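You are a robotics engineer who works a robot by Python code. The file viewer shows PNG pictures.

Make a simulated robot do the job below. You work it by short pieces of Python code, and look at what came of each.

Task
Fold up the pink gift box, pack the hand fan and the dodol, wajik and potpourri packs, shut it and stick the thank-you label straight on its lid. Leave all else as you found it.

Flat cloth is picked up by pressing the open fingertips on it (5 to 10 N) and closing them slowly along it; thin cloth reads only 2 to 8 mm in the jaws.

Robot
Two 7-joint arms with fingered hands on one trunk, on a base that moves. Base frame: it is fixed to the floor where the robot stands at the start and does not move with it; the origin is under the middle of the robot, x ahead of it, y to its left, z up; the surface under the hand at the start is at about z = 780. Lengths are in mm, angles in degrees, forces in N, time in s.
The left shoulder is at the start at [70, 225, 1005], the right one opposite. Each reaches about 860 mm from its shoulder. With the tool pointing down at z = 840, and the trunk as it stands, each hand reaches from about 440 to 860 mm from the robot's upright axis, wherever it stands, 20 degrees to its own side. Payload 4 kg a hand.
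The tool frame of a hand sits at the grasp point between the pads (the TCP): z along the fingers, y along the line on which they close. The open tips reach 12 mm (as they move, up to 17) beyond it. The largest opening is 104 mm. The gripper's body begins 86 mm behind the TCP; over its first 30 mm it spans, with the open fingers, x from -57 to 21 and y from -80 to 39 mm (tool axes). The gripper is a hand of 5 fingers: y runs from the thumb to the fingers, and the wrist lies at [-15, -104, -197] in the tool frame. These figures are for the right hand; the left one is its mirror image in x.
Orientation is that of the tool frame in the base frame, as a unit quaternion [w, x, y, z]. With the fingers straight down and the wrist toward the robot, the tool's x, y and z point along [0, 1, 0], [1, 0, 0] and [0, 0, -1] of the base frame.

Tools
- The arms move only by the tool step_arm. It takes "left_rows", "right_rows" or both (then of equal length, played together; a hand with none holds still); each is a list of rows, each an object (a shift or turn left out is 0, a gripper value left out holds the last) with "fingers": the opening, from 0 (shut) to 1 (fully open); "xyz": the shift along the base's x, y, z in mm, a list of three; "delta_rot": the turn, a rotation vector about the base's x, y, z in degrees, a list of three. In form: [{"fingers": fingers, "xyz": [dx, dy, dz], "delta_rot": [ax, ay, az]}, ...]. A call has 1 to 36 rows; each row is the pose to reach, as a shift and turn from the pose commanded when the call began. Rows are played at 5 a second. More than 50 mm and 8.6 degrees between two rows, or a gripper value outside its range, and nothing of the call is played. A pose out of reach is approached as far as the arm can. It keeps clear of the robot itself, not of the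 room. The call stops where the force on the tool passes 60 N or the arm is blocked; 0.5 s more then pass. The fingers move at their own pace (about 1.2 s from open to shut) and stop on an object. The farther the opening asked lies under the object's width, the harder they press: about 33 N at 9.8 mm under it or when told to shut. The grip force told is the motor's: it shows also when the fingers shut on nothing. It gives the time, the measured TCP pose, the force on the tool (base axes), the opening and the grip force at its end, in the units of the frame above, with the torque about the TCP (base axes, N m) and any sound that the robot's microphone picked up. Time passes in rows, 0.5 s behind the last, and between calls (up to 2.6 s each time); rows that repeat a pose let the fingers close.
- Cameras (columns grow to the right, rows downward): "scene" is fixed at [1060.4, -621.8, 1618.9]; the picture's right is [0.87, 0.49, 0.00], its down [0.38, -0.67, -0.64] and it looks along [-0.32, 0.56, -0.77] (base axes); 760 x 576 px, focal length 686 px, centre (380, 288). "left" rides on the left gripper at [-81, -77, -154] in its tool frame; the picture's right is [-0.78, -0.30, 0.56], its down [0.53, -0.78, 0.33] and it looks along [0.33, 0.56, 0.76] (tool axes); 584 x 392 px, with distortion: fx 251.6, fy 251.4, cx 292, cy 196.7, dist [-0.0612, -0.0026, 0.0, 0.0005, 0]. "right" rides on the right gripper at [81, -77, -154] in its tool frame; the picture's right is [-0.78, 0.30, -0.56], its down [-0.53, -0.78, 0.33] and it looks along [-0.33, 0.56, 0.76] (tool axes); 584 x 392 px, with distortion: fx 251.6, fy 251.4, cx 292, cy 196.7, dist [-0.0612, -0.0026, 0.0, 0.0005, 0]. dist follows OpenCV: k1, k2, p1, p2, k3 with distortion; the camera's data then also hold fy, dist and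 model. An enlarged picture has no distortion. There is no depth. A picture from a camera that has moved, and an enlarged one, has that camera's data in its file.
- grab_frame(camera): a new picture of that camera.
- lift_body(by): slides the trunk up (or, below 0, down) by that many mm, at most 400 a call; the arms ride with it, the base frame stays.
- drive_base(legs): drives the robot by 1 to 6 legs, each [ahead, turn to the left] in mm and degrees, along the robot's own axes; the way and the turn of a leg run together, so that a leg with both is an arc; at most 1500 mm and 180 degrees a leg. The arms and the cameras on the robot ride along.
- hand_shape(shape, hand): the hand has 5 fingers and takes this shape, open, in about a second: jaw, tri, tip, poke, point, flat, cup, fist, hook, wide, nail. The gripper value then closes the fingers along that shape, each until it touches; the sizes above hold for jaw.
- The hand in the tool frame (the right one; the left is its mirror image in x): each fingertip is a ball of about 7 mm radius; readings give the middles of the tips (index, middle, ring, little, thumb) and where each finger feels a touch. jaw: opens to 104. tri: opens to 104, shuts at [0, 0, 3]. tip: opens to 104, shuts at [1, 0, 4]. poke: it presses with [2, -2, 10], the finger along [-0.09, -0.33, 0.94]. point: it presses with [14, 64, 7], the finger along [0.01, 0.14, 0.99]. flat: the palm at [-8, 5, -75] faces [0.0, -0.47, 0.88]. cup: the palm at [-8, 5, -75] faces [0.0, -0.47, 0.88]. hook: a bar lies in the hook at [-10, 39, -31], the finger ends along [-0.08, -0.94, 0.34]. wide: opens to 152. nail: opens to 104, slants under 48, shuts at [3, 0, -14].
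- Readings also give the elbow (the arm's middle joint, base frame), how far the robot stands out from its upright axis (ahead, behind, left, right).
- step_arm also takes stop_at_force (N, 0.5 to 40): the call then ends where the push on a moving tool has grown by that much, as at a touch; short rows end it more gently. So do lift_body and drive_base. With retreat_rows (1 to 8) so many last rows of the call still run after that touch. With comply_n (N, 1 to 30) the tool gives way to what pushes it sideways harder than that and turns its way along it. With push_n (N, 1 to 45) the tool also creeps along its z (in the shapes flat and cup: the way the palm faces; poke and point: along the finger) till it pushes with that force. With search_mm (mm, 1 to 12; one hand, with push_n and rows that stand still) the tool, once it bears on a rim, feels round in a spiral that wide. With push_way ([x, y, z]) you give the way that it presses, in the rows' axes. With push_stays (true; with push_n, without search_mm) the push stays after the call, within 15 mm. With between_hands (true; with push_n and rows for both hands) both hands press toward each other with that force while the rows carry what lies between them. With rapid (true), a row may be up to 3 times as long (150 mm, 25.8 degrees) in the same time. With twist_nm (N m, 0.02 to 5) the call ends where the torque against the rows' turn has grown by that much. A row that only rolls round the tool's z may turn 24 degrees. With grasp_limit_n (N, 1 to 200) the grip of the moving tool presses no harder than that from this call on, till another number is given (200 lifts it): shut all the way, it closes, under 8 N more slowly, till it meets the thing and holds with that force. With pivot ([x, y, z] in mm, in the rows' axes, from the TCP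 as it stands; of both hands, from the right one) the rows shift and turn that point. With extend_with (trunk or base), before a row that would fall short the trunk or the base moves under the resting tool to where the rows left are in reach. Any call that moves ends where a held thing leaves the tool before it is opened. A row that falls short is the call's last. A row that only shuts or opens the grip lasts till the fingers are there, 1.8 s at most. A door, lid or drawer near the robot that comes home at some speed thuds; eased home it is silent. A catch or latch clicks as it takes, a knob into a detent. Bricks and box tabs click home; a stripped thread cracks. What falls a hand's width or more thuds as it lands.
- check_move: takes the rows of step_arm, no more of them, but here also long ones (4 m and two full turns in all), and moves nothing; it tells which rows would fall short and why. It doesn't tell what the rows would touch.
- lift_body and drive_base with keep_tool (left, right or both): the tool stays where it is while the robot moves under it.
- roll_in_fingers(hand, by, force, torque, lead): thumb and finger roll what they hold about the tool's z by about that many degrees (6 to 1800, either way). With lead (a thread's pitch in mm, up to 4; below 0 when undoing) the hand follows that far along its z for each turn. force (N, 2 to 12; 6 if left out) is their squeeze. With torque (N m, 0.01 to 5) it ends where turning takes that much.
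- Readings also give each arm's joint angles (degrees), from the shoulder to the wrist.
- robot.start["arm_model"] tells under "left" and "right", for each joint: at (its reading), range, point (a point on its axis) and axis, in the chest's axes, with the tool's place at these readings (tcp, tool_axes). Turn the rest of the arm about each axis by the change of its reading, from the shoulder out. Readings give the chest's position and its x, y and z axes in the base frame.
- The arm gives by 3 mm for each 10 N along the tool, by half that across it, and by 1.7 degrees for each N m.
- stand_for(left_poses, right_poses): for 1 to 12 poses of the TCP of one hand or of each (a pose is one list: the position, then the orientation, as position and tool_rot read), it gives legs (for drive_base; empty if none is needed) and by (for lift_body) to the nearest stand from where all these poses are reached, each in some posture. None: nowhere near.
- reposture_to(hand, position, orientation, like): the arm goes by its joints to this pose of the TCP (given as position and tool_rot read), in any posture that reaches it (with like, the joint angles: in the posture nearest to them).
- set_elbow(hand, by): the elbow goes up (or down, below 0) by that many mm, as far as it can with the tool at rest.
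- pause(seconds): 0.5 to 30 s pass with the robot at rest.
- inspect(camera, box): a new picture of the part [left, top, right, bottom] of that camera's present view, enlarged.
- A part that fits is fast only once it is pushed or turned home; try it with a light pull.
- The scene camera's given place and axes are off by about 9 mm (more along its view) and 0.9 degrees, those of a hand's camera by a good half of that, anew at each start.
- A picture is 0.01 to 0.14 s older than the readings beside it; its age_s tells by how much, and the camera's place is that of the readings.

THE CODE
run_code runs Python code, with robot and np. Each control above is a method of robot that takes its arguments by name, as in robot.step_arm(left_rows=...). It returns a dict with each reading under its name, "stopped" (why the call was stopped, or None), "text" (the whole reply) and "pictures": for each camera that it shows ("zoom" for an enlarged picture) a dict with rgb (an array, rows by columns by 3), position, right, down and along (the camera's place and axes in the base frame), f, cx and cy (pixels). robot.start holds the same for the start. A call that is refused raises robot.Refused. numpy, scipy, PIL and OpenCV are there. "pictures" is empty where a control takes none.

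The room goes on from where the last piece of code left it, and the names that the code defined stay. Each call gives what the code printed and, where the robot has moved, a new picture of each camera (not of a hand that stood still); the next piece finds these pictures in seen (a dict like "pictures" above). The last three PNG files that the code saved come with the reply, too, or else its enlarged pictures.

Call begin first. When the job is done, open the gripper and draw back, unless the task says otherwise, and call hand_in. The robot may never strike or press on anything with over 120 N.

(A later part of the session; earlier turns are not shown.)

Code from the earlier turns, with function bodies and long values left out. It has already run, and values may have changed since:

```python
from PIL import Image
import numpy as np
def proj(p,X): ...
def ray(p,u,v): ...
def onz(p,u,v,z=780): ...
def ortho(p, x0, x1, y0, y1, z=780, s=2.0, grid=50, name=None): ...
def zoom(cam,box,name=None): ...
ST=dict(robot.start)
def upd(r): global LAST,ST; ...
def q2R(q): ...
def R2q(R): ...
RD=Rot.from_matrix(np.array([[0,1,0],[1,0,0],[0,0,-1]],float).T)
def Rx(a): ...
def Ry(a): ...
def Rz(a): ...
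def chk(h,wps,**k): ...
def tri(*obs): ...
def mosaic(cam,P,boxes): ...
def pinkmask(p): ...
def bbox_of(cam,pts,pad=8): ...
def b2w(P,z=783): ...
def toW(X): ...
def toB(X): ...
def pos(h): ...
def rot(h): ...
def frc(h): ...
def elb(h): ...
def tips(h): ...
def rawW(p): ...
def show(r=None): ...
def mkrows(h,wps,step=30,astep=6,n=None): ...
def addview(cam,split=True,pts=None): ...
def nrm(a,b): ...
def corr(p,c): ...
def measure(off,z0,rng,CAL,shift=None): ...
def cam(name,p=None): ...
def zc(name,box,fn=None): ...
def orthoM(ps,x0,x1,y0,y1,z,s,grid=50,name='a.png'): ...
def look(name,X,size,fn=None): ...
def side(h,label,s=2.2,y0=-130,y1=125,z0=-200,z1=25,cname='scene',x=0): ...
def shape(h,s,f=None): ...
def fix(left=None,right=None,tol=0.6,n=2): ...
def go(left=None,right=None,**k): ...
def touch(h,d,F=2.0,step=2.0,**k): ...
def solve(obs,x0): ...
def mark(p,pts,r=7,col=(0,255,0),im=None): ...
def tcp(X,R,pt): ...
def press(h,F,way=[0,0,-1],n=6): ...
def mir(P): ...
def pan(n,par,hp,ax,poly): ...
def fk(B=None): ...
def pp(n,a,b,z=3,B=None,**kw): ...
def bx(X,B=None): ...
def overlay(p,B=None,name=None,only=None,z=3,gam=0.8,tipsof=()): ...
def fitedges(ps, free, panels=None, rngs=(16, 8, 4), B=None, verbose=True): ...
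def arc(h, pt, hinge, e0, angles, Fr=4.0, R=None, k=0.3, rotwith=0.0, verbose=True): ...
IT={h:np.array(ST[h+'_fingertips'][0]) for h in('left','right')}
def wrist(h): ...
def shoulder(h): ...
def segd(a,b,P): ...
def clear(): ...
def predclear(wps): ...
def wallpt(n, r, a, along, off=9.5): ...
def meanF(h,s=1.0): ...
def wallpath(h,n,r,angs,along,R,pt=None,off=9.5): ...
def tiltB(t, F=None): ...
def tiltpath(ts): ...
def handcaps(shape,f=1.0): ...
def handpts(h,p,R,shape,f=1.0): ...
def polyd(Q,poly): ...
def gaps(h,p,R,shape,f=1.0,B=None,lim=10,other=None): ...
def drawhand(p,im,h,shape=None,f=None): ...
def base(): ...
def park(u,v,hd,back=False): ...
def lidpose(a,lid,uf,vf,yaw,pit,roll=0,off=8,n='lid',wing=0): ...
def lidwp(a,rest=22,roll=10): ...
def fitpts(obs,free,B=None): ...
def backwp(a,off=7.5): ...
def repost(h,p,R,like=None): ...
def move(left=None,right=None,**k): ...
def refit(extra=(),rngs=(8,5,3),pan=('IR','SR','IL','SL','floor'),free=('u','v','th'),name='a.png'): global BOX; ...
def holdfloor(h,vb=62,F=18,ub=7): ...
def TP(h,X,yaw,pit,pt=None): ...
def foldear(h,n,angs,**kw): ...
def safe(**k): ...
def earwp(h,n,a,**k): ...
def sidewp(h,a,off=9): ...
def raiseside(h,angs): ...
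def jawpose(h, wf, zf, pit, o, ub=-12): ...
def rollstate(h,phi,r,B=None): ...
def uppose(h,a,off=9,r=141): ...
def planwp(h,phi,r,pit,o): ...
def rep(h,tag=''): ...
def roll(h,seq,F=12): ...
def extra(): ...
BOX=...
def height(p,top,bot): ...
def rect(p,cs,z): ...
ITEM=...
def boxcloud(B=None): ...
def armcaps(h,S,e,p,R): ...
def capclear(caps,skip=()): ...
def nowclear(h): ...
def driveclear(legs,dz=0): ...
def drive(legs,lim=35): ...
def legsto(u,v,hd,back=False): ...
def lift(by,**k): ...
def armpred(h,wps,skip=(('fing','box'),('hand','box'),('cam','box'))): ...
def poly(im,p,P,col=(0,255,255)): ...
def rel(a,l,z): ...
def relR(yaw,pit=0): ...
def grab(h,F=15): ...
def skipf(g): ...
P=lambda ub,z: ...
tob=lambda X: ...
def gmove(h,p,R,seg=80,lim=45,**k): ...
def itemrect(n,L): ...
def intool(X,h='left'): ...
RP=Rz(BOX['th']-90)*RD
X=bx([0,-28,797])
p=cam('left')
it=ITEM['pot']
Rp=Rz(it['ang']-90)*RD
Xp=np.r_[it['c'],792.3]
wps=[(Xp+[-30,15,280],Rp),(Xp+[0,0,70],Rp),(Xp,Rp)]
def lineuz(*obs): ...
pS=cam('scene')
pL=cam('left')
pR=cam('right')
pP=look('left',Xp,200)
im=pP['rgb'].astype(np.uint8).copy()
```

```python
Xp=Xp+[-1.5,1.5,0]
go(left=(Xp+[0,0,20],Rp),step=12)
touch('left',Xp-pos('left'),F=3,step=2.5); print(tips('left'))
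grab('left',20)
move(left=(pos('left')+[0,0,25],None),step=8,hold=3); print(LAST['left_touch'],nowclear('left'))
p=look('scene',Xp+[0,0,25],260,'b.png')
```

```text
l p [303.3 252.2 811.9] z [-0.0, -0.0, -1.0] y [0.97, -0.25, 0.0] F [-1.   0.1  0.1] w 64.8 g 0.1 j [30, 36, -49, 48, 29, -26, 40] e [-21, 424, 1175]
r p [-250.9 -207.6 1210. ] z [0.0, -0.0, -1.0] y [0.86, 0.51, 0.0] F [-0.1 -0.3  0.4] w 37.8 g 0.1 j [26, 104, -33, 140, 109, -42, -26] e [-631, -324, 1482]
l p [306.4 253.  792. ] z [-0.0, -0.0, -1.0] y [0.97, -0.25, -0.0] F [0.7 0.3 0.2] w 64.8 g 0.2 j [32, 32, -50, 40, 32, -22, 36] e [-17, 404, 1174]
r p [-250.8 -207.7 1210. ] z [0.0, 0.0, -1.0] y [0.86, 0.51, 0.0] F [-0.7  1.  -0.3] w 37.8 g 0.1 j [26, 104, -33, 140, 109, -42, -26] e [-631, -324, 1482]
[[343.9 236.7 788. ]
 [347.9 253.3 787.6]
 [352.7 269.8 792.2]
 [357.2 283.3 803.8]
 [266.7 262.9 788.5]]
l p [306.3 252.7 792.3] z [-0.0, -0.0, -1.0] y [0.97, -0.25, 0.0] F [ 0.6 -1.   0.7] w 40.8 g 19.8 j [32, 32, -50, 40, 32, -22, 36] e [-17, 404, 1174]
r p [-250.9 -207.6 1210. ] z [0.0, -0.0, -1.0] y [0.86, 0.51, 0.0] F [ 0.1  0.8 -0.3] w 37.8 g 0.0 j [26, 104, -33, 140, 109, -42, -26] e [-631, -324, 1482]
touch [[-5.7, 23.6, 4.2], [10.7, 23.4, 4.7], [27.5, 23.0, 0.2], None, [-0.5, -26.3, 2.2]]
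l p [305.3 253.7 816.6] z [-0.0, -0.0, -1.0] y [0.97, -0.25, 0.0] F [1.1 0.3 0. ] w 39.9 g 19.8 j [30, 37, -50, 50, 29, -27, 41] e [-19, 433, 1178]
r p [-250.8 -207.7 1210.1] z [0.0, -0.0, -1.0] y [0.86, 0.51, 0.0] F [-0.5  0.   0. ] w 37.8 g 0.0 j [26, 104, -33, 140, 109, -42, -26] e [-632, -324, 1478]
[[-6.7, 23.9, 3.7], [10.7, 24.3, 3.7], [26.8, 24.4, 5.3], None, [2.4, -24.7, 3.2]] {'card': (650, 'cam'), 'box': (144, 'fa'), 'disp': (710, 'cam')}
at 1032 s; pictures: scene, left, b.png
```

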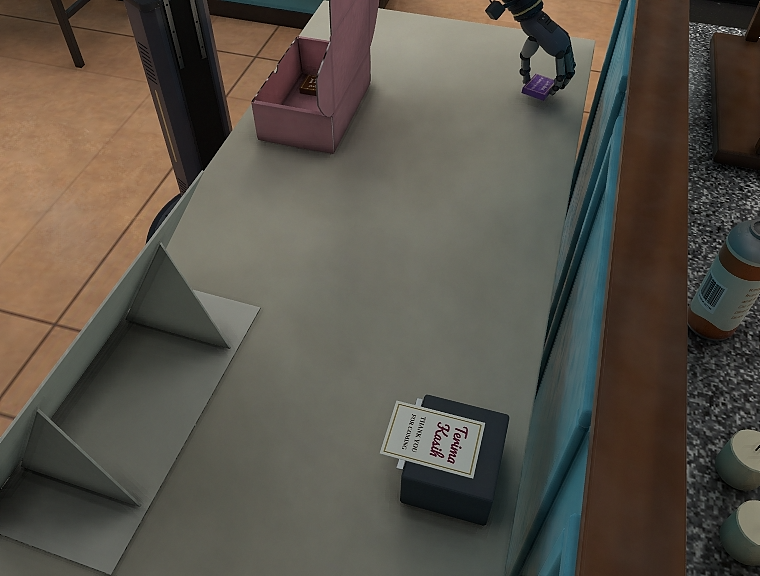

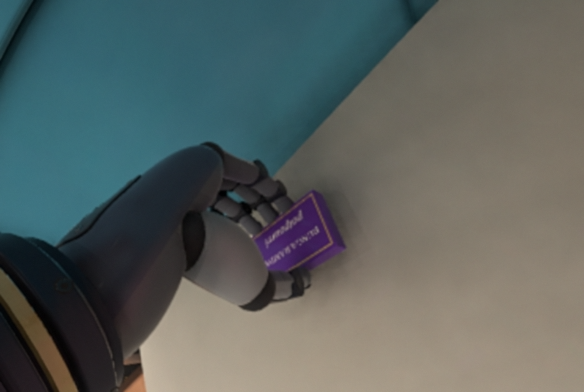

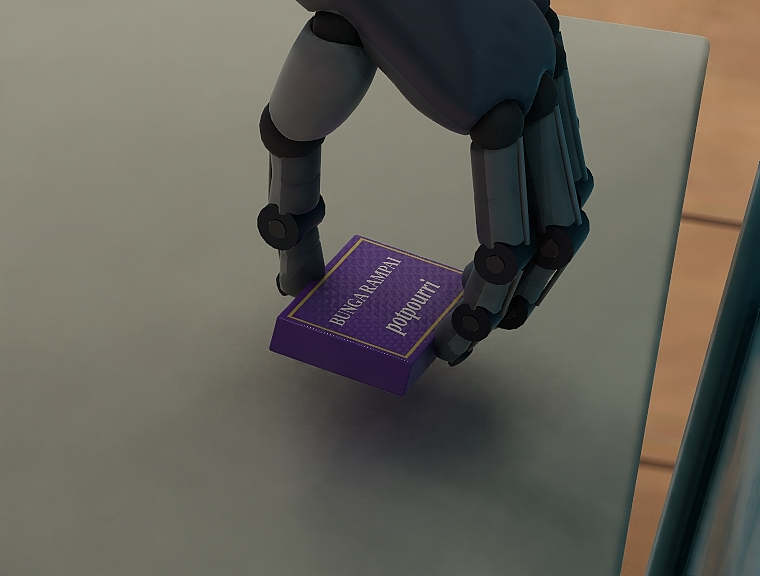

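```python
gmove('left',Xp+[-40,15,250],Rp,seg=80); gmove('left',rel(450,330,1190),relR(0),seg=110)
drive(legsto(-600,70,0,back=True)); lift(-170); show()
X=bx([2,1,797])
wps=[(bx([-50,70,960]),Rz(-60)*RD),(bx([-8,1,905]),RP),(bx([2,1,850]),RP),(X+[0,0,22],RP)]
print(armpred('left',wps,skip=(('fing','box'),)))
go(left=wps[:2],step=25); print(nowclear('left'))
go(left=wps[2:],step=10,stop_at_force=5); print(LAST['stopped'])
p=cam('left'); overlay(p,name='a.png',only=['floor','F','SL','SR'],tipsof=['left'])
p=look('right',bx([0,0,800]),260,'b.png')
```

```text
{'card': (661, 'cam'), 'box': (204, 'cam'), 'disp': (790, 'fing')} [ -19.  552. 1277.]
STOPPED: stopped in row 4 (left hand): the held thing left the tool; the commanded pose is now the measured one
l p [ 204.1  255.4 1118.1] z [-0.01, -0.01, -1.0] y [0.93, -0.37, -0.01] F [ 0.6 -0.5 -0.1] w 13.8 g 0.1 j [28, 74, -38, 118, 46, -63, 51] e [-26, 587, 1327]
r p [-250.5 -207.5 1210. ] z [0.0, -0.0, -1.0] y [0.86, 0.51, 0.0] F [-1.4 -0.4  0.2] w 37.8 g 0.1 j [26, 104, -33, 140, 109, -42, -26] e [-631, -323, 1479]
Traceback (most recent call last):
  File "code145", line 1, in <module>
    gmove('left',Xp+[-40,15,250],Rp,seg=80); gmove('left',rel(450,330,1190),relR(0),seg=110)
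                                             ~~~~~^^^^^^^^^^^^^^^^^^^^^^^^^^^^^^^^^^^^^^^^^^
  File "code128", line 4, in gmove
    move(**{h:(p0+(p-p0)*i/n,Rot.from_rotvec(rv*i/n)*R0)},quiet=True,step=25,**k)
    ~~~~^^^^^^^^^^^^^^^^^^^^^^^^^^^^^^^^^^^^^^^^^^^^^^^^^^^^^^^^^^^^^^^^^^^^^^^^^
  File "code61", line 7, in move
    if r['stopped'] and 'stop_at_force' not in k: show(); raise RuntimeError('unplanned stop: '+r['stopped'])
                                                          ^^^^^^^^^^^^^^^^^^^^^^^^^^^^^^^^^^^^^^^^^^^^^^^^^^^
RuntimeError: unplanned stop: stopped in row 4 (left hand): the held thing left the tool; the commanded pose is now the measured one
at 1039 s; pictures: scene, left
```

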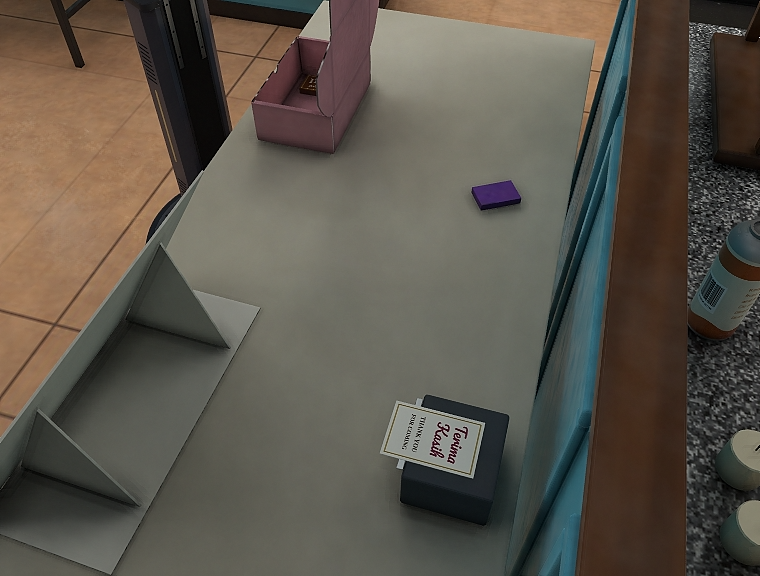

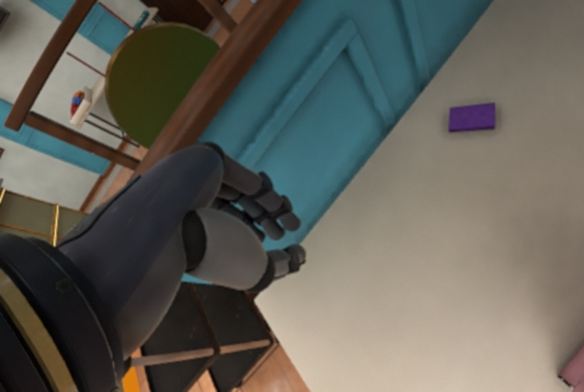

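```python
print(LAST['text'])
pS=cam('scene'); X0=onz(pS,497,193,794); print(X0)
pS=look('scene',X0,200,'a.png'); pL=look('left',X0,220,'b.png')
```

```text
t: 1039.0
left_position: [626.6, 564.7, 1118.1]
left_tool_rot: [0.001, 0.757, 0.654, -0.005]
left_wrist_force: [0.7, -0.3, -0.1]
left_moment: [0.02, -0.01, -0.01]
left_grip_width: 13.8
left_gripper_force: 0.1
left_shape: jaw
left_fingertips: [[-5.6, 14.0, 4.4], [10.6, 15.3, 3.9], [27.2, 18.3, 0.6], [41.9, 26.8, -12.6], [-0.3, -12.6, 3.6]]
left_joint angles: [28.1, 74.0, -37.7, 117.6, 46.2, -63.2, 50.9]
left_elbow: [324.5, 832.2, 1327.2]
right_position: [294.2, 7.5, 1210.0]
right_tool_rot: [0.002, 0.389, 0.921, 0.001]
right_wrist_force: [-1.3, -0.7, 0.2]
right_moment: [-0.01, 0.0, -0.01]
right_grip_width: 37.8
right_gripper_force: 0.1
right_shape: jaw
right_fingertips: [[5.7, 24.9, 2.8], [-10.9, 25.0, 4.8], [-27.3, 26.7, 0.0], [-42.9, 27.9, -11.7], [-0.3, -26.3, 2.7]]
right_joint angles: [26.2, 103.9, -33.0, 139.9, 109.1, -41.7, -26.0]
right_elbow: [-47.9, -194.4, 1479.1]
left joints allow a turn about the tool's z of: [200.0, -120.0]
trunk travel left (down, up): [-904.0, 36.0]
robot x, y, heading: [49.1, 347.7, -16.0]
stands out: [551.0, 270.0, 614.0, 623.0]
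chest position: [48.1, 348.2, 1408.3]
chest axes: [[0.9624, -0.2717, 0.0001], [0.2717, 0.9624, 0.0], [-0.0001, 0.0, 1.0]]
heard: thud
stopped in row 4 (left hand): the held thing left the tool; the commanded pose is now the measured one
[275.8 -71.1 794. ]
at 1039 s; pictures: a.png, b.png
```

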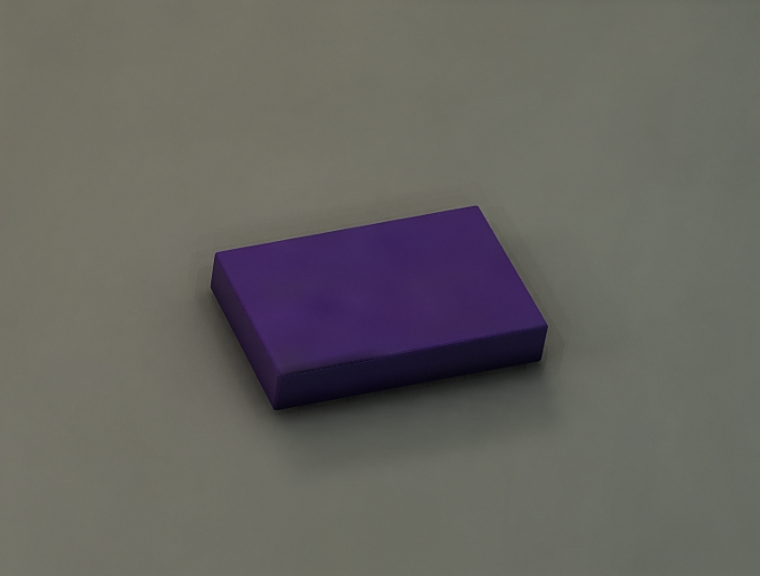

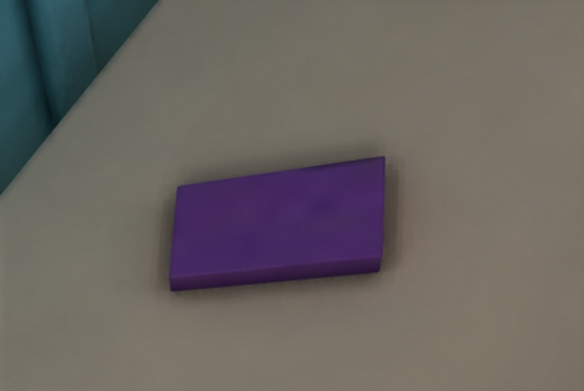

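```python
cs=[tri((pS,*a),(pL,*b)) for a,b in [((215,253),(381,258)),((476,205),(170,278)),((548,326),(178,186)),((279,375),(385,156))]]
for c in cs: print(c)
cP,aP=rect(pS,[(215,253),(476,205),(548,326),(279,375)],795)
go(left=(rel(400,330,1190),relR(-20),0.4))
drive([[0,40]]); lift(-110); show()
shape('right','tri',92/104)
Rq=Rz(aP)*RD; Xq=np.r_[cP[:2],792.0]
wps=[(np.array([60,-200,1000.]),Rq),(Xq+[0,0,70],Rq),(Xq,Rq)]
print(armpred('right',wps,skip=())); chk('right',wps)
```

```text
(array([229.8, -65.1, 790.8]), [0.3, 0.3])
(array([293.3, -27.3, 791.3]), [0.2, 0.2])
(array([318.9, -69.7, 791.4]), [0.3, 0.3])
(array([ 255. , -107.7,  791.5]), [0.3, 0.3])
c [274.8 -71.6 795. ] L 73.9 W 48.8 angL 30.9 angW -58.8
l p [ 103.4  270.7 1191.2] z [-0.0, -0.0, -1.0] y [0.65, -0.76, -0.0] F [-0.1  0.1  0.4] w 40.3 g 0.0 j [26, 101, -36, 134, 75, -41, 26] e [-86, 630, 1464]
r p [-250.3 -207.6 1210. ] z [0.0, -0.0, -1.0] y [0.86, 0.51, 0.0] F [ 0.5 -0.5 -0.1] w 37.8 g 0.1 j [26, 104, -33, 140, 109, -42, -26] e [-631, -323, 1479]
{'card': (260, 'rfing'), 'box': (87, 'rfing'), 'disp': (588, 'rfing')} (array([-408.,  181.]), np.float64(10.3))
base [-409.8  183.5   10.2] 
shoulder z 1301.0 
l p [ -73.5  578.1 1082.2] z [-0.0, -0.0, -1.0] y [0.99, -0.17, -0.0] F [ 0.5  0.3 -0.4] w 40.3 g 0.0 j [26, 101, -36, 134, 74, -41, 27] e [-447, 737, 1357]
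r p [ -38.4  -14.8 1102.5] z [0.01, 0.01, -1.0] y [0.34, 0.94, 0.01] F [-0.3  0.5  6.4] w 37.6 g 0.2 j [26, 104, -33, 140, 109, -42, -26] e [-260, -349, 1371]
({'card': (166, 'hand'), 'box': (-11, 'fing'), 'disp': (336, 'fing')}, array([ -39., -194., 1189.]), 595)
every row is in reach
right fingertips at the last pose, as now bent (base frame): [[806.0, 308.0, 788.0], [817.0, 296.0, 788.0], [786.0, 242.0, 847.0], [794.0, 233.0, 853.0], [735.0, 227.0, 789.0]]
at 1049 s; pictures: scene, right, left
```

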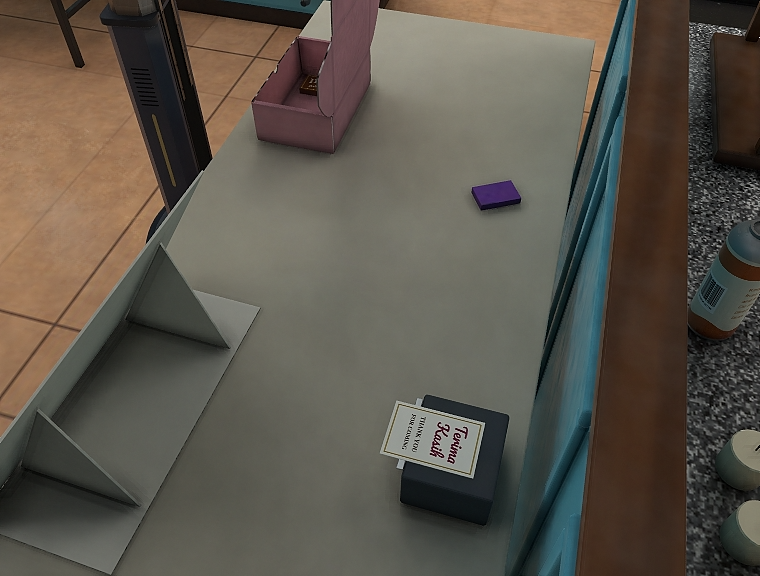

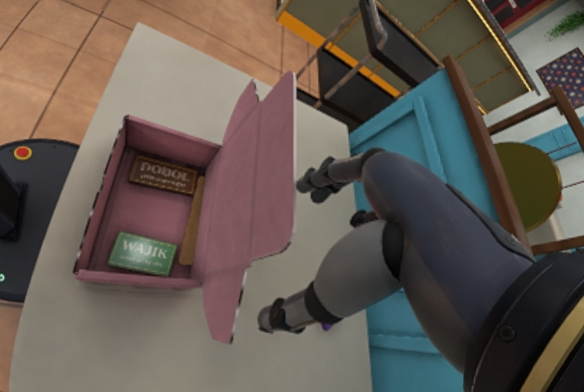

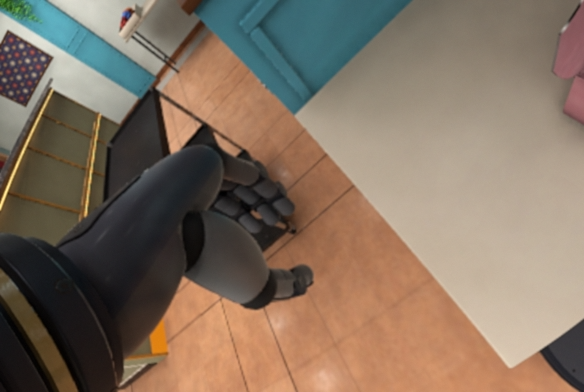

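```python
print(frc('right'))
go(right=[(pos('right')+[0,0,40],None),(pos('right')+[30,-150,40],None)],step=15)
def lift(by,**k):
    if by<0 and 'keep_tool' not in k:
        for dz in np.linspace(by/4,by,4):
            w,_=driveclear([[1,0]],dz)
            if min(v[0] for v in w.values())<10: raise RuntimeError('lift clearance %s'%w)
    r=upd(robot.lift_body(by=float(by),**k)); print('shoulder z',shoulder('left')[2].round(),r['stopped'] or ''); return r
p=cam('right'); overlay(p,name='a.png')
gmove('right',np.array([120,-170,1020.]),Rq,seg=100); gmove('right',Xq+[0,0,50],Rq,seg=90); show()
ITEM['pot'].update(c=cP[:2],ang=aP,W=48.8,H=15)
pP=look('right',Xq,200); im=pP['rgb'].astype(np.uint8).copy(); poly(im,pP,itemrect('pot',74)); Image.fromarray(im).save('b.png'); print(LAST['right_fingertips'])
```

```text
[-0.4  0.2  1.5]
l p [ -72.7  577.9 1081.8] z [-0.0, -0.0, -1.0] y [0.99, -0.17, -0.0] F [-0.4  0.3 -0.3] w 40.3 g 0.1 j [26, 101, -36, 134, 74, -41, 27] e [-444, 734, 1356]
r p [  -8.4 -166.2 1139.2] z [0.0, 0.0, -1.0] y [0.34, 0.94, 0.0] F [-0.6  0.2 -0.4] w 90.3 g 0.1 j [46, 115, -53, 118, 137, -58, -66] e [-330, -343, 1392]
{'card': (199, 'fa'), 'box': (131, 'cam'), 'disp': (357, 'fing')} [-236. -349. 1315.]
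{'card': (152, 'ua'), 'box': (85, 'fa'), 'disp': (383, 'fa')} [-101. -212. 1110.]
l p [ -72.6  578.  1081.8] z [-0.0, -0.0, -1.0] y [0.99, -0.17, -0.0] F [ 0.4 -0.6  0.9] w 40.3 g 0.1 j [26, 101, -36, 134, 74, -41, 27] e [-447, 733, 1354]
r p [275.1 -71.5 840.7] z [-0.0, 0.01, -1.0] y [0.86, 0.51, 0.0] F [ 0.2 -1.  -0.4] w 90.3 g 0.0 j [38, 43, -43, 61, 69, -43, -21] e [-101, -212, 1110]
[[7.6, 52.9, 3.8], [-9.5, 52.6, 4.4], [-24.7, -7.5, -55.6], [-36.9, -8.3, -61.1], [0.6, -54.2, 2.9]]
at 1061 s; pictures: scene, right, a.png, b.png
```

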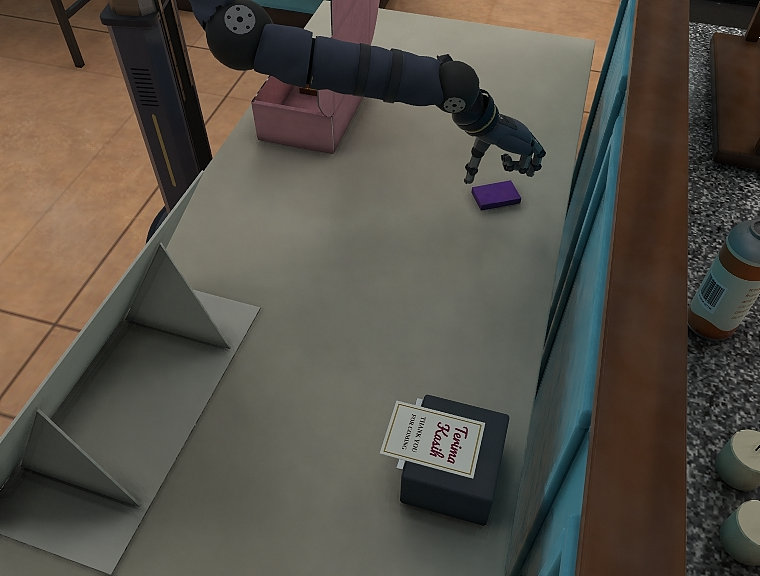

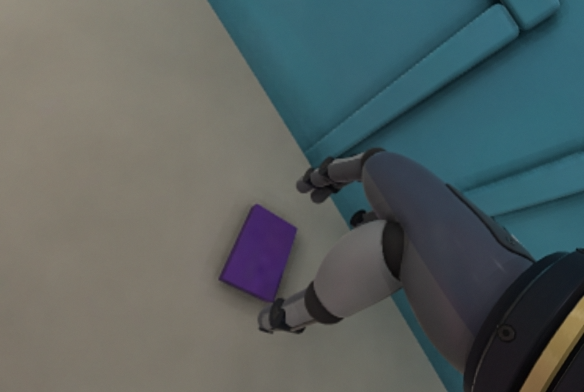

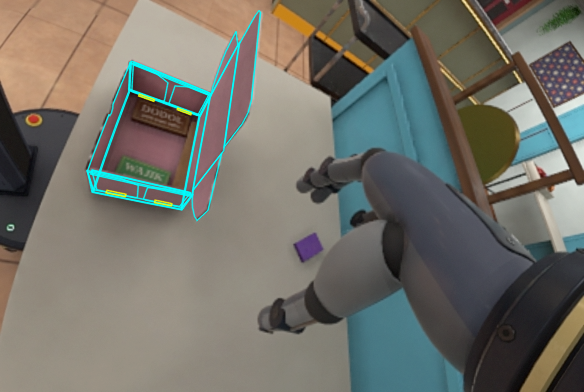

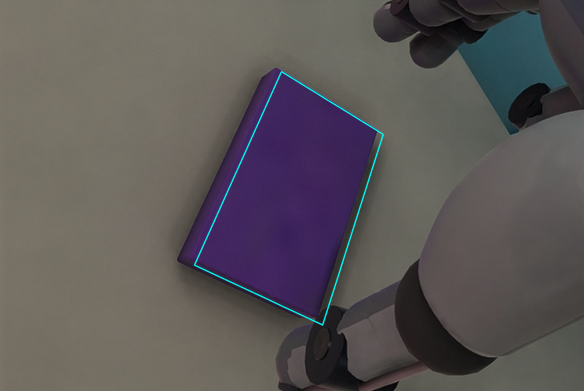

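```python
Xq=np.array([274.0,-69.3,792])
go(right=(Xq+[0,0,10],Rq),step=12)
touch('right',[0,0,-16],F=2,step=1.5); print(tips('right'))
move(right=(pos('right')+[0,0,0.6],None),quiet=True)
grab('right',12)
move(right=(pos('right')+[0,0,15],None),step=5,hold=2); print(LAST['right_touch'])
p1=zc('right',[200,150,380,330],'a.png')
for i in range(2):
    upd(robot.pause(seconds=4)); print(ST['right_grip_width'],LAST['right_touch'])
p2=zc('right',[200,150,380,330],'b.png'); p=look('scene',pos('right'),220,'c.png')
```

```text
l p [ -72.6  578.1 1081.7] z [-0.0, -0.0, -1.0] y [0.99, -0.17, -0.0] F [-0.3  0.2  0. ] w 40.3 g 0.0 j [26, 101, -36, 134, 74, -41, 27] e [-447, 733, 1354]
r p [273.7 -69.4 801.2] z [-0.0, -0.01, -1.0] y [0.85, 0.52, -0.01] F [ 1.2 -0.7  0.3] w 90.3 g 0.1 j [38, 39, -45, 54, 72, -38, -26] e [-94, -193, 1098]
STOPPED: stopped in row 10 (right hand): the force on the tool changed by as much as was asked; the commanded pose now lies on the row's line, as far along as the tool got
l p [ -72.8  578.  1081.8] z [-0.0, -0.0, -1.0] y [0.99, -0.17, -0.0] F [0.1 0.5 1.2] w 40.3 g 0.2 j [26, 101, -36, 134, 74, -41, 27] e [-447, 733, 1354]
r p [273.6 -68.7 792.5] z [-0.0, -0.0, -1.0] y [0.86, 0.52, -0.0] F [-1.3 -0.4 -0.4] w 90.4 g 0.0 j [38, 38, -45, 52, 73, -38, -28] e [-94, -187, 1100]
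[[ 314.9  -34.8  788.5]
 [ 323.5  -49.6  787.9]
 [ 280.1  -93.5  848.2]
 [ 285.7 -104.4  853.7]
 [ 226.9  -96.2  789.8]]
l p [ -72.6  578.1 1081.9] z [-0.0, -0.0, -1.0] y [0.99, -0.17, -0.0] F [-0.3  0.2  1.4] w 40.3 g 0.2 j [26, 101, -36, 134, 74, -41, 27] e [-447, 733, 1354]
r p [272.3 -69.  791.5] z [-0.0, -0.0, -1.0] y [0.86, 0.52, -0.0] F [-0.1  0.4  1.3] w 67.6 g 11.7 j [38, 38, -45, 52, 72, -38, -28] e [-97, -189, 1098]
touch [[7.9, 38.1, 4.0], [-9.3, 39.0, 4.7], None, None, [-0.8, -36.4, 2.9]]
l p [ -72.6  577.9 1081.9] z [-0.0, -0.0, -1.0] y [0.99, -0.17, -0.0] F [0.3 0.1 0.1] w 40.3 g 0.1 j [26, 101, -36, 134, 74, -41, 27] e [-447, 733, 1354]
r p [273.4 -69.8 807.2] z [-0.0, -0.0, -1.0] y [0.86, 0.52, -0.0] F [-0.1  0.2 -0.3] w 67.7 g 11.8 j [38, 40, -45, 56, 71, -39, -25] e [-97, -198, 1104]
[[8.1, 37.1, 4.2], [-9.4, 37.6, 4.2], None, None, [0.6, -35.6, 2.5]]
67.8 [[7.8, 38.3, 3.3], [-8.3, 37.7, 4.0], None, None, [-0.1, -36.5, 3.2]]
67.6 [[7.7, 37.7, 4.3], [-9.1, 38.2, 3.7], None, None, [0.3, -35.7, 3.5]]
at 1079 s; pictures: scene, right, a.png, b.png, c.png
```

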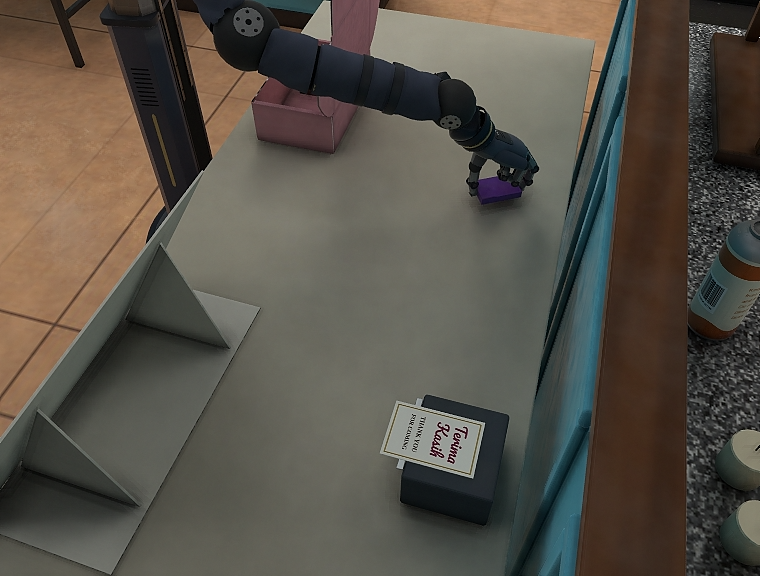

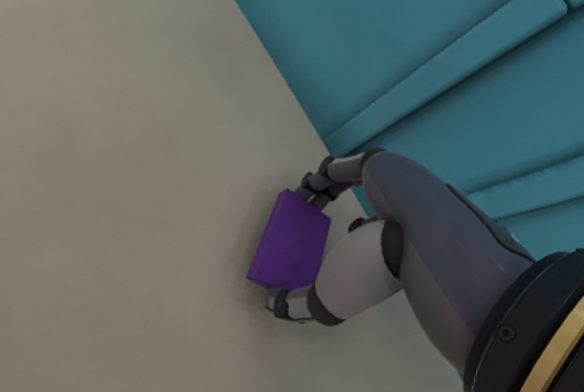

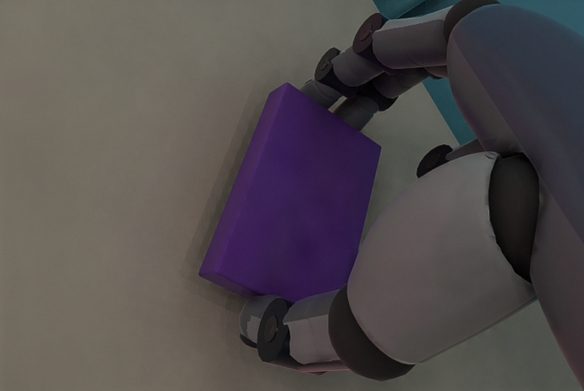

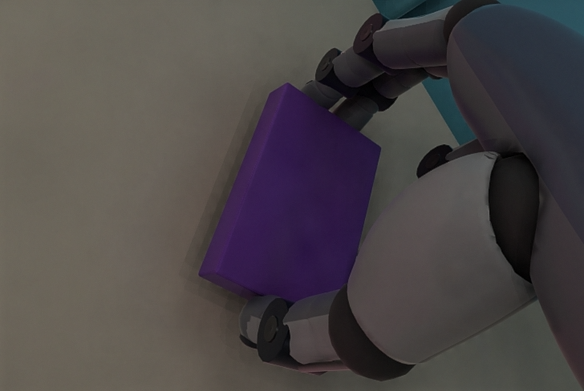

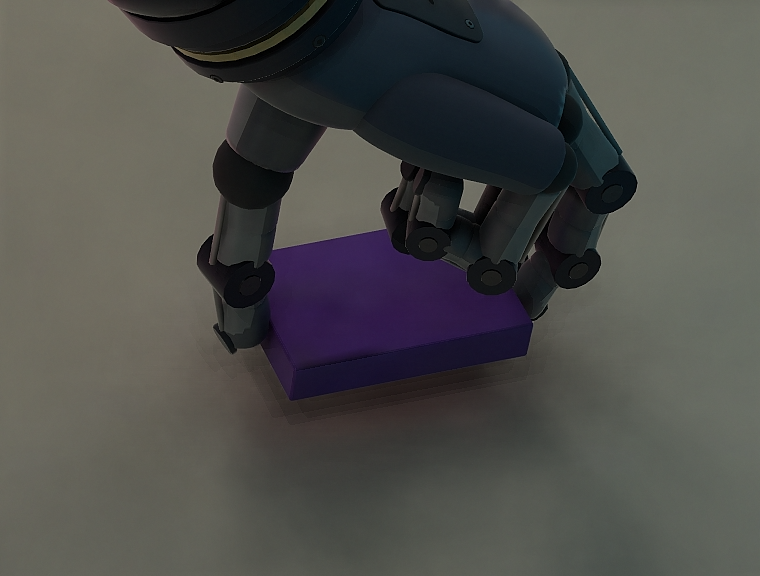

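```python
gmove('right',np.array([130,-190,815.]),Rz(20)*RD,seg=70); print(ST['right_grip_width'],LAST['right_touch'])
drive([[-195,0]],lim=25); show(); print(LAST['right_touch'])
R0=Rz(BOX['th'])*RD
X=bx([-2,0,796]); print(skipf(gaps('right',X,R0,'tri',82/104,lim=8)))
wps=[(np.array([-140,-170,825.]),Rz(10)*RD),(np.array([-140,-110,900.]),R0),(bx([-14,0,900]),R0),(X+[0,0,50],R0),(X+[0,0,12],R0)]
print(armpred('right',wps,skip=(('fing','box'),))); chk('right',wps)
```

```text
{'card': (92, 'fa'), 'box': (50, 'cam'), 'disp': (286, 'fing')} [-217. -322. 1171.]
69.0 [[8.4, 38.3, 4.3], [-8.5, 38.2, 4.1], None, None, [0.4, -35.4, 2.7]]
{'card': (91, 'rfa'), 'box': (26, 'rcam'), 'disp': (290, 'rfing')} (array([-602.,  149.]), np.float64(10.2))
base [-605.2  147.6   10.2] 
l p [-267.2  543.1 1081.9] z [-0.0, -0.0, -1.0] y [0.99, -0.17, -0.0] F [-1.  -0.1 -0.6] w 40.3 g 0.0 j [26, 101, -36, 134, 74, -41, 27] e [-638, 696, 1355]
r p [ -63.9 -225.8  815.7] z [0.0, 0.0, -1.0] y [0.94, 0.34, 0.0] F [ 0.9  0.1 -0.6] w 69.0 g 12.5 j [7, 69, -38, 87, 65, -24, 3] e [-408, -358, 1173]
[[7.6, 37.6, 4.7], [-8.9, 38.0, 3.3], None, None, [-0.5, -35.5, 3.2]]
{'th3-floor': 2, 'idx3-floor': 2, 'mid3-floor': 2}
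({'card': (127, 'hand'), 'box': (14, 'hand'), 'disp': (382, 'fing')}, array([-290., -221., 1097.]), 423)
every row is in reach
right fingertips at the last pose, as now bent (base frame): [[392.0, 342.0, 803.0], [397.0, 326.0, 803.0], [355.0, 299.0, 873.0], [356.0, 287.0, 877.0], [313.0, 314.0, 804.0]]
at 1085 s; pictures: scene, right, left
```

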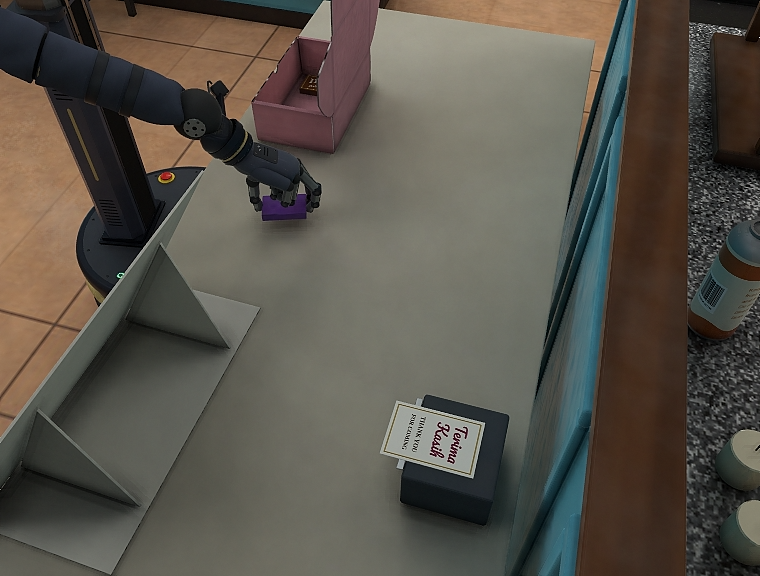

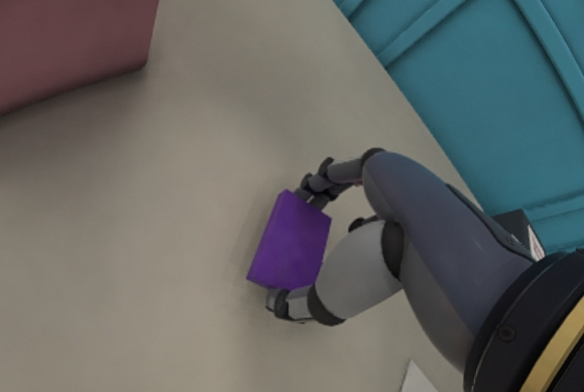

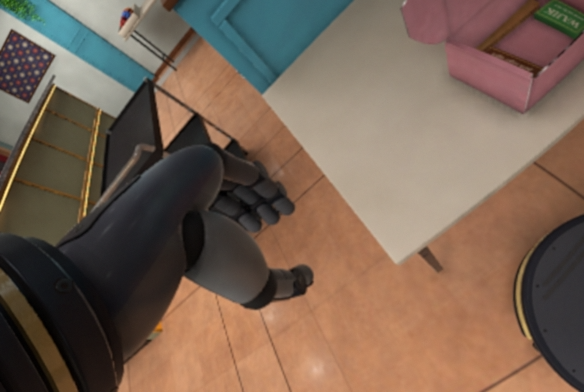

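```python
X=bx([-4,0,796]); wps[3]=(X+[0,0,50],R0); wps[4]=(X+[0,0,22],R0)
go(right=wps[:3],step=15); print(nowclear('right'),LAST['right_touch'])
go(right=wps[3:],step=10,stop_at_force=5); print(LAST['stopped'])
p=cam('right'); Image.fromarray(p['rgb'].astype(np.uint8)).save('a.png')
if not LAST['stopped']:
    touch('right',[0,0,-27],F=2,step=2)
p=look('left',bx([0,0,800]),280,'b.png')
```

```text
l p [-265.2  542.9 1081.6] z [-0.0, -0.0, -1.0] y [0.99, -0.17, -0.0] F [-0.3  0.5  0.8] w 40.3 g 0.0 j [26, 101, -36, 134, 74, -41, 27] e [-638, 696, 1355]
r p [-132.5   85.   899.3] z [0.0, 0.0, -1.0] y [1.0, 0.01, 0.0] F [ 0.8 -0.2  0.6] w 68.5 g 12.0 j [12, 27, -40, 120, -1, -89, 54] e [-395, -183, 1010]
{'card': (283, 'ua'), 'box': (30, 'fing'), 'disp': (648, 'fing')} [[7.8, 37.9, 4.3], [-9.3, 37.8, 3.7], None, None, [-0.1, -35.9, 2.6]]
l p [-265.2  543.1 1081.6] z [-0.0, -0.0, -1.0] y [0.99, -0.17, -0.0] F [0.2 0.8 0.1] w 40.3 g 0.0 j [26, 101, -36, 134, 74, -41, 27] e [-638, 696, 1355]
r p [-121.9   84.7  816.7] z [-0.01, -0.0, -1.0] y [1.0, 0.0, -0.01] F [0. 0. 0.] w 68.9 g 12.3 j [9, 26, -42, 107, -5, -75, 57] e [-408, -177, 1003]
None
STOPPED: stopped in row 13 (right hand): the force on the tool changed by as much as was asked; the commanded pose now lies on the row's line, as far along as the tool got
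l p [-265.1  543.  1081.5] z [-0.0, -0.0, -1.0] y [0.99, -0.17, -0.0] F [-0.4  0.3  0.1] w 40.3 g 0.0 j [26, 101, -36, 134, 74, -41, 27] e [-638, 696, 1355]
r p [-120.9   84.   795. ] z [-0.01, -0.0, -1.0] y [1.0, 0.0, -0.01] F [ 0.2 -1.   0.5] w 68.8 g 11.0 j [8, 25, -42, 103, -7, -71, 58] e [-415, -178, 999]
at 1100 s; pictures: scene, right, a.png, b.png
```

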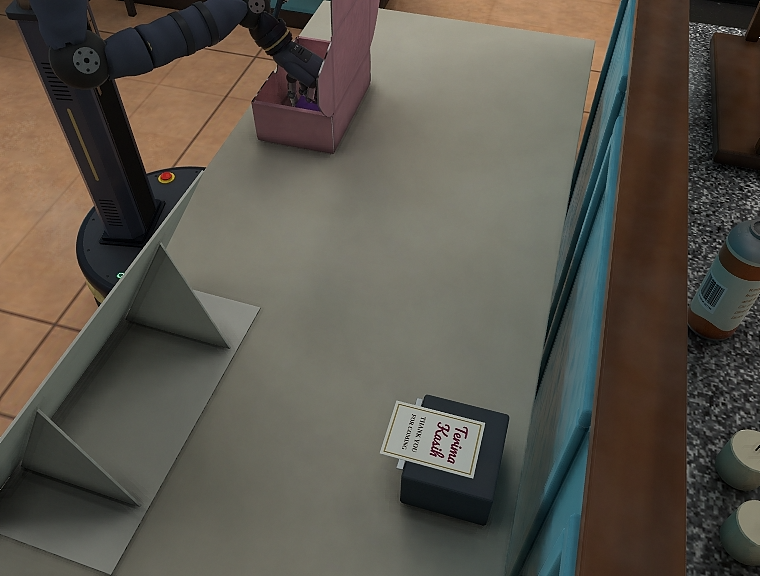

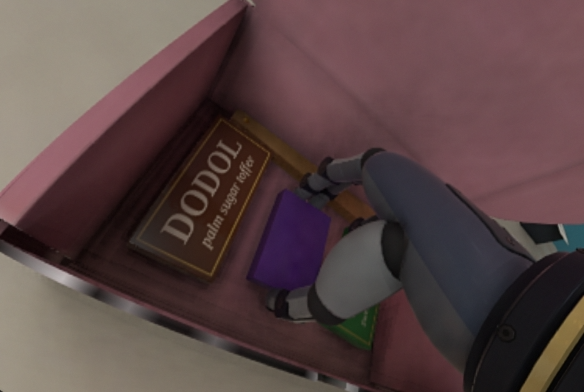

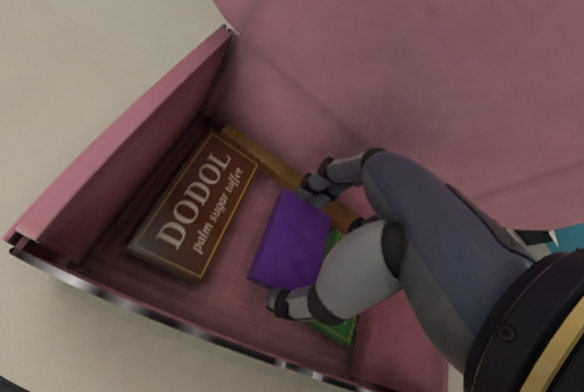

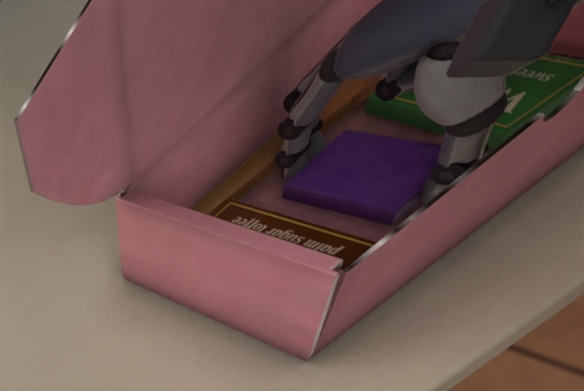

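```python
move(right=(None,None,82/104),hold=3,quiet=True)
go(right=[(pos('right')+[0,0,25],None),(pos('right')+[-3,0,85],None),(pos('right')+[-40,0,130],None)],step=12)
p=cam('right'); overlay(p,name='a.png',only=['floor','F','B'])
print([tob(onz(p,*c,797)) for c in []])
p=look('left',bx([0,0,860]),420); overlay(p,name='b.png')
```

```text
l p [-265.1  542.9 1081.5] z [-0.0, -0.0, -1.0] y [0.99, -0.17, -0.0] F [ 0.  -0.4 -0.3] w 40.3 g 0.3 j [26, 101, -36, 134, 74, -41, 27] e [-638, 696, 1355]
r p [-162.3   86.   926.9] z [-0.01, -0.0, -1.0] y [1.0, 0.01, -0.01] F [-0.1  0.2 -0.6] w 81.5 g 0.1 j [10, 26, -40, 128, -2, -96, 54] e [-401, -183, 1006]
[]
at 1106 s; pictures: scene, right, a.png, b.png
```

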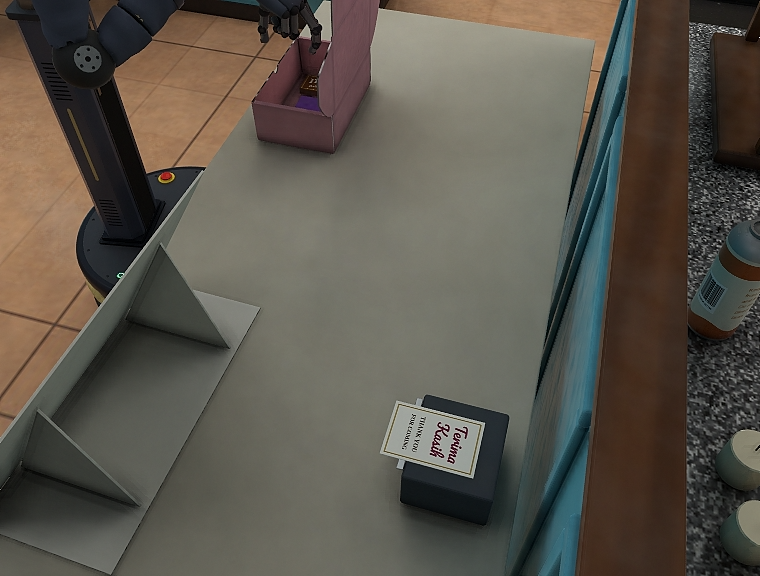

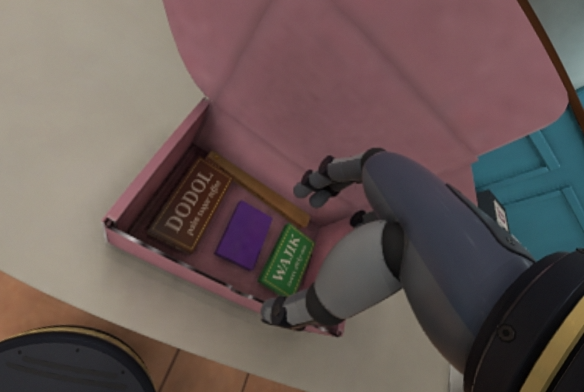

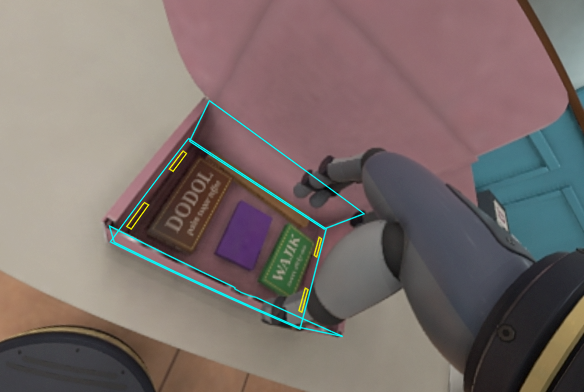

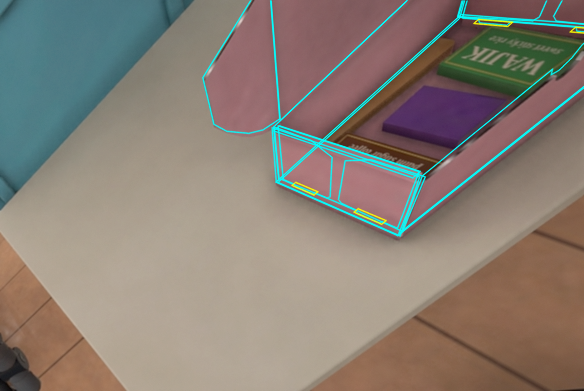

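```python
go(right=[(pos('right')+[-50,-60,60],Rz(20)*RD),(rel(340,-240,1080),relR(30))],left=[(pos('left'),rot('left')),(rel(360,300,1080),relR(-30))],step=25)
lift(90)
drive([[-150,0]]); drive(legsto(-590,85,0)); show()
shape('left','point',1.0); shape('right','jaw',0.35)
print(IT, LAST['left_fingertips'])
def wingpose(h,a,s,r,yaw,pit,th=None,off=7.0,B=None):
    n='WL' if h=='left' else 'WR'; sg=1 if h=='left' else -1
    B={**(B or BOX),n:a}
    if th is not None: B['lid']=th+90-B['B']
    X=pp(n,159.5+s,sg*(110+r),-off,B); R=Rz(BOX['th']-sg*yaw)*Ry(-pit)*RD
    return tcp(X,R,IT[h]),R,B
def tuckpinch(h,T,r,vb,pit,th=None,B=None):
    B={**(B or BOX),'T':T}
    if th is not None: B['lid']=th+90-B['B']
    X=pp('T',308.5+r,vb,1.5,B); R=Rz(BOX['th'])*Ry(-pit)*RD
    return tcp(X,R,[0,0,3.5]),R,B
hp=tuckpinch('right',0,24,0,0); print(hp[0],gaps('right',hp[0],hp[1],'jaw',0.3,lim=8))
for a,yaw in [(0,95),(20,95),(45,90),(70,85),(95,80)]:
    w=wingpose('left',a,92,58,yaw,50); print(a,w[0],gaps('left',w[0],w[1],'point',1.0,B=w[2],lim=8,other=('right',hp[0],hp[1],'jaw',0.0)))
```

```text
l p [-264.8  543.2 1081.4] z [-0.0, -0.0, -1.0] y [0.99, -0.17, -0.0] F [-0.6 -0.1  0.6] w 40.3 g 0.1 j [26, 101, -36, 134, 74, -41, 27] e [-638, 696, 1355]
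r p [-204.4   33.7  977.7] z [0.0, -0.0, -1.0] y [0.96, 0.29, 0.0] F [ 0.5  0.1 -0.1] w 81.5 g 0.1 j [4, 43, -30, 144, 16, -90, 44] e [-421, -267, 1055]
chest axes: [[0.9148, 0.4039, -0.0004], [-0.4039, 0.9148, -0.0001], [0.0003, 0.0003, 1.0]]
Traceback (most recent call last):
  File "code153", line 1, in <module>
    go(right=[(pos('right')+[-50,-60,60],Rz(20)*RD),(rel(340,-240,1080),relR(30))],left=[(pos('left'),rot('left')),(rel(360,300,1080),relR(-30))],step=25)
    ~~^^^^^^^^^^^^^^^^^^^^^^^^^^^^^^^^^^^^^^^^^^^^^^^^^^^^^^^^^^^^^^^^^^^^^^^^^^^^^^^^^^^^^^^^^^^^^^^^^^^^^^^^^^^^^^^^^^^^^^^^^^^^^^^^^^^^^^^^^^^^^^^^^^^^
  File "code20", line 10, in go
    r=move(left=left,right=right,quiet=True,**k)
  File "code61", line 11, in move
    if t[0] is not None and np.linalg.norm(pos(h)-np.array(t[0]))>14: show(); print(r['text'].split('\n')[-1]); raise RuntimeError(h+' fell short')
                                                                                                                ^^^^^^^^^^^^^^^^^^^^^^^^^^^^^^^^^^^
RuntimeError: left fell short
at 1107 s; pictures: scene, right
```

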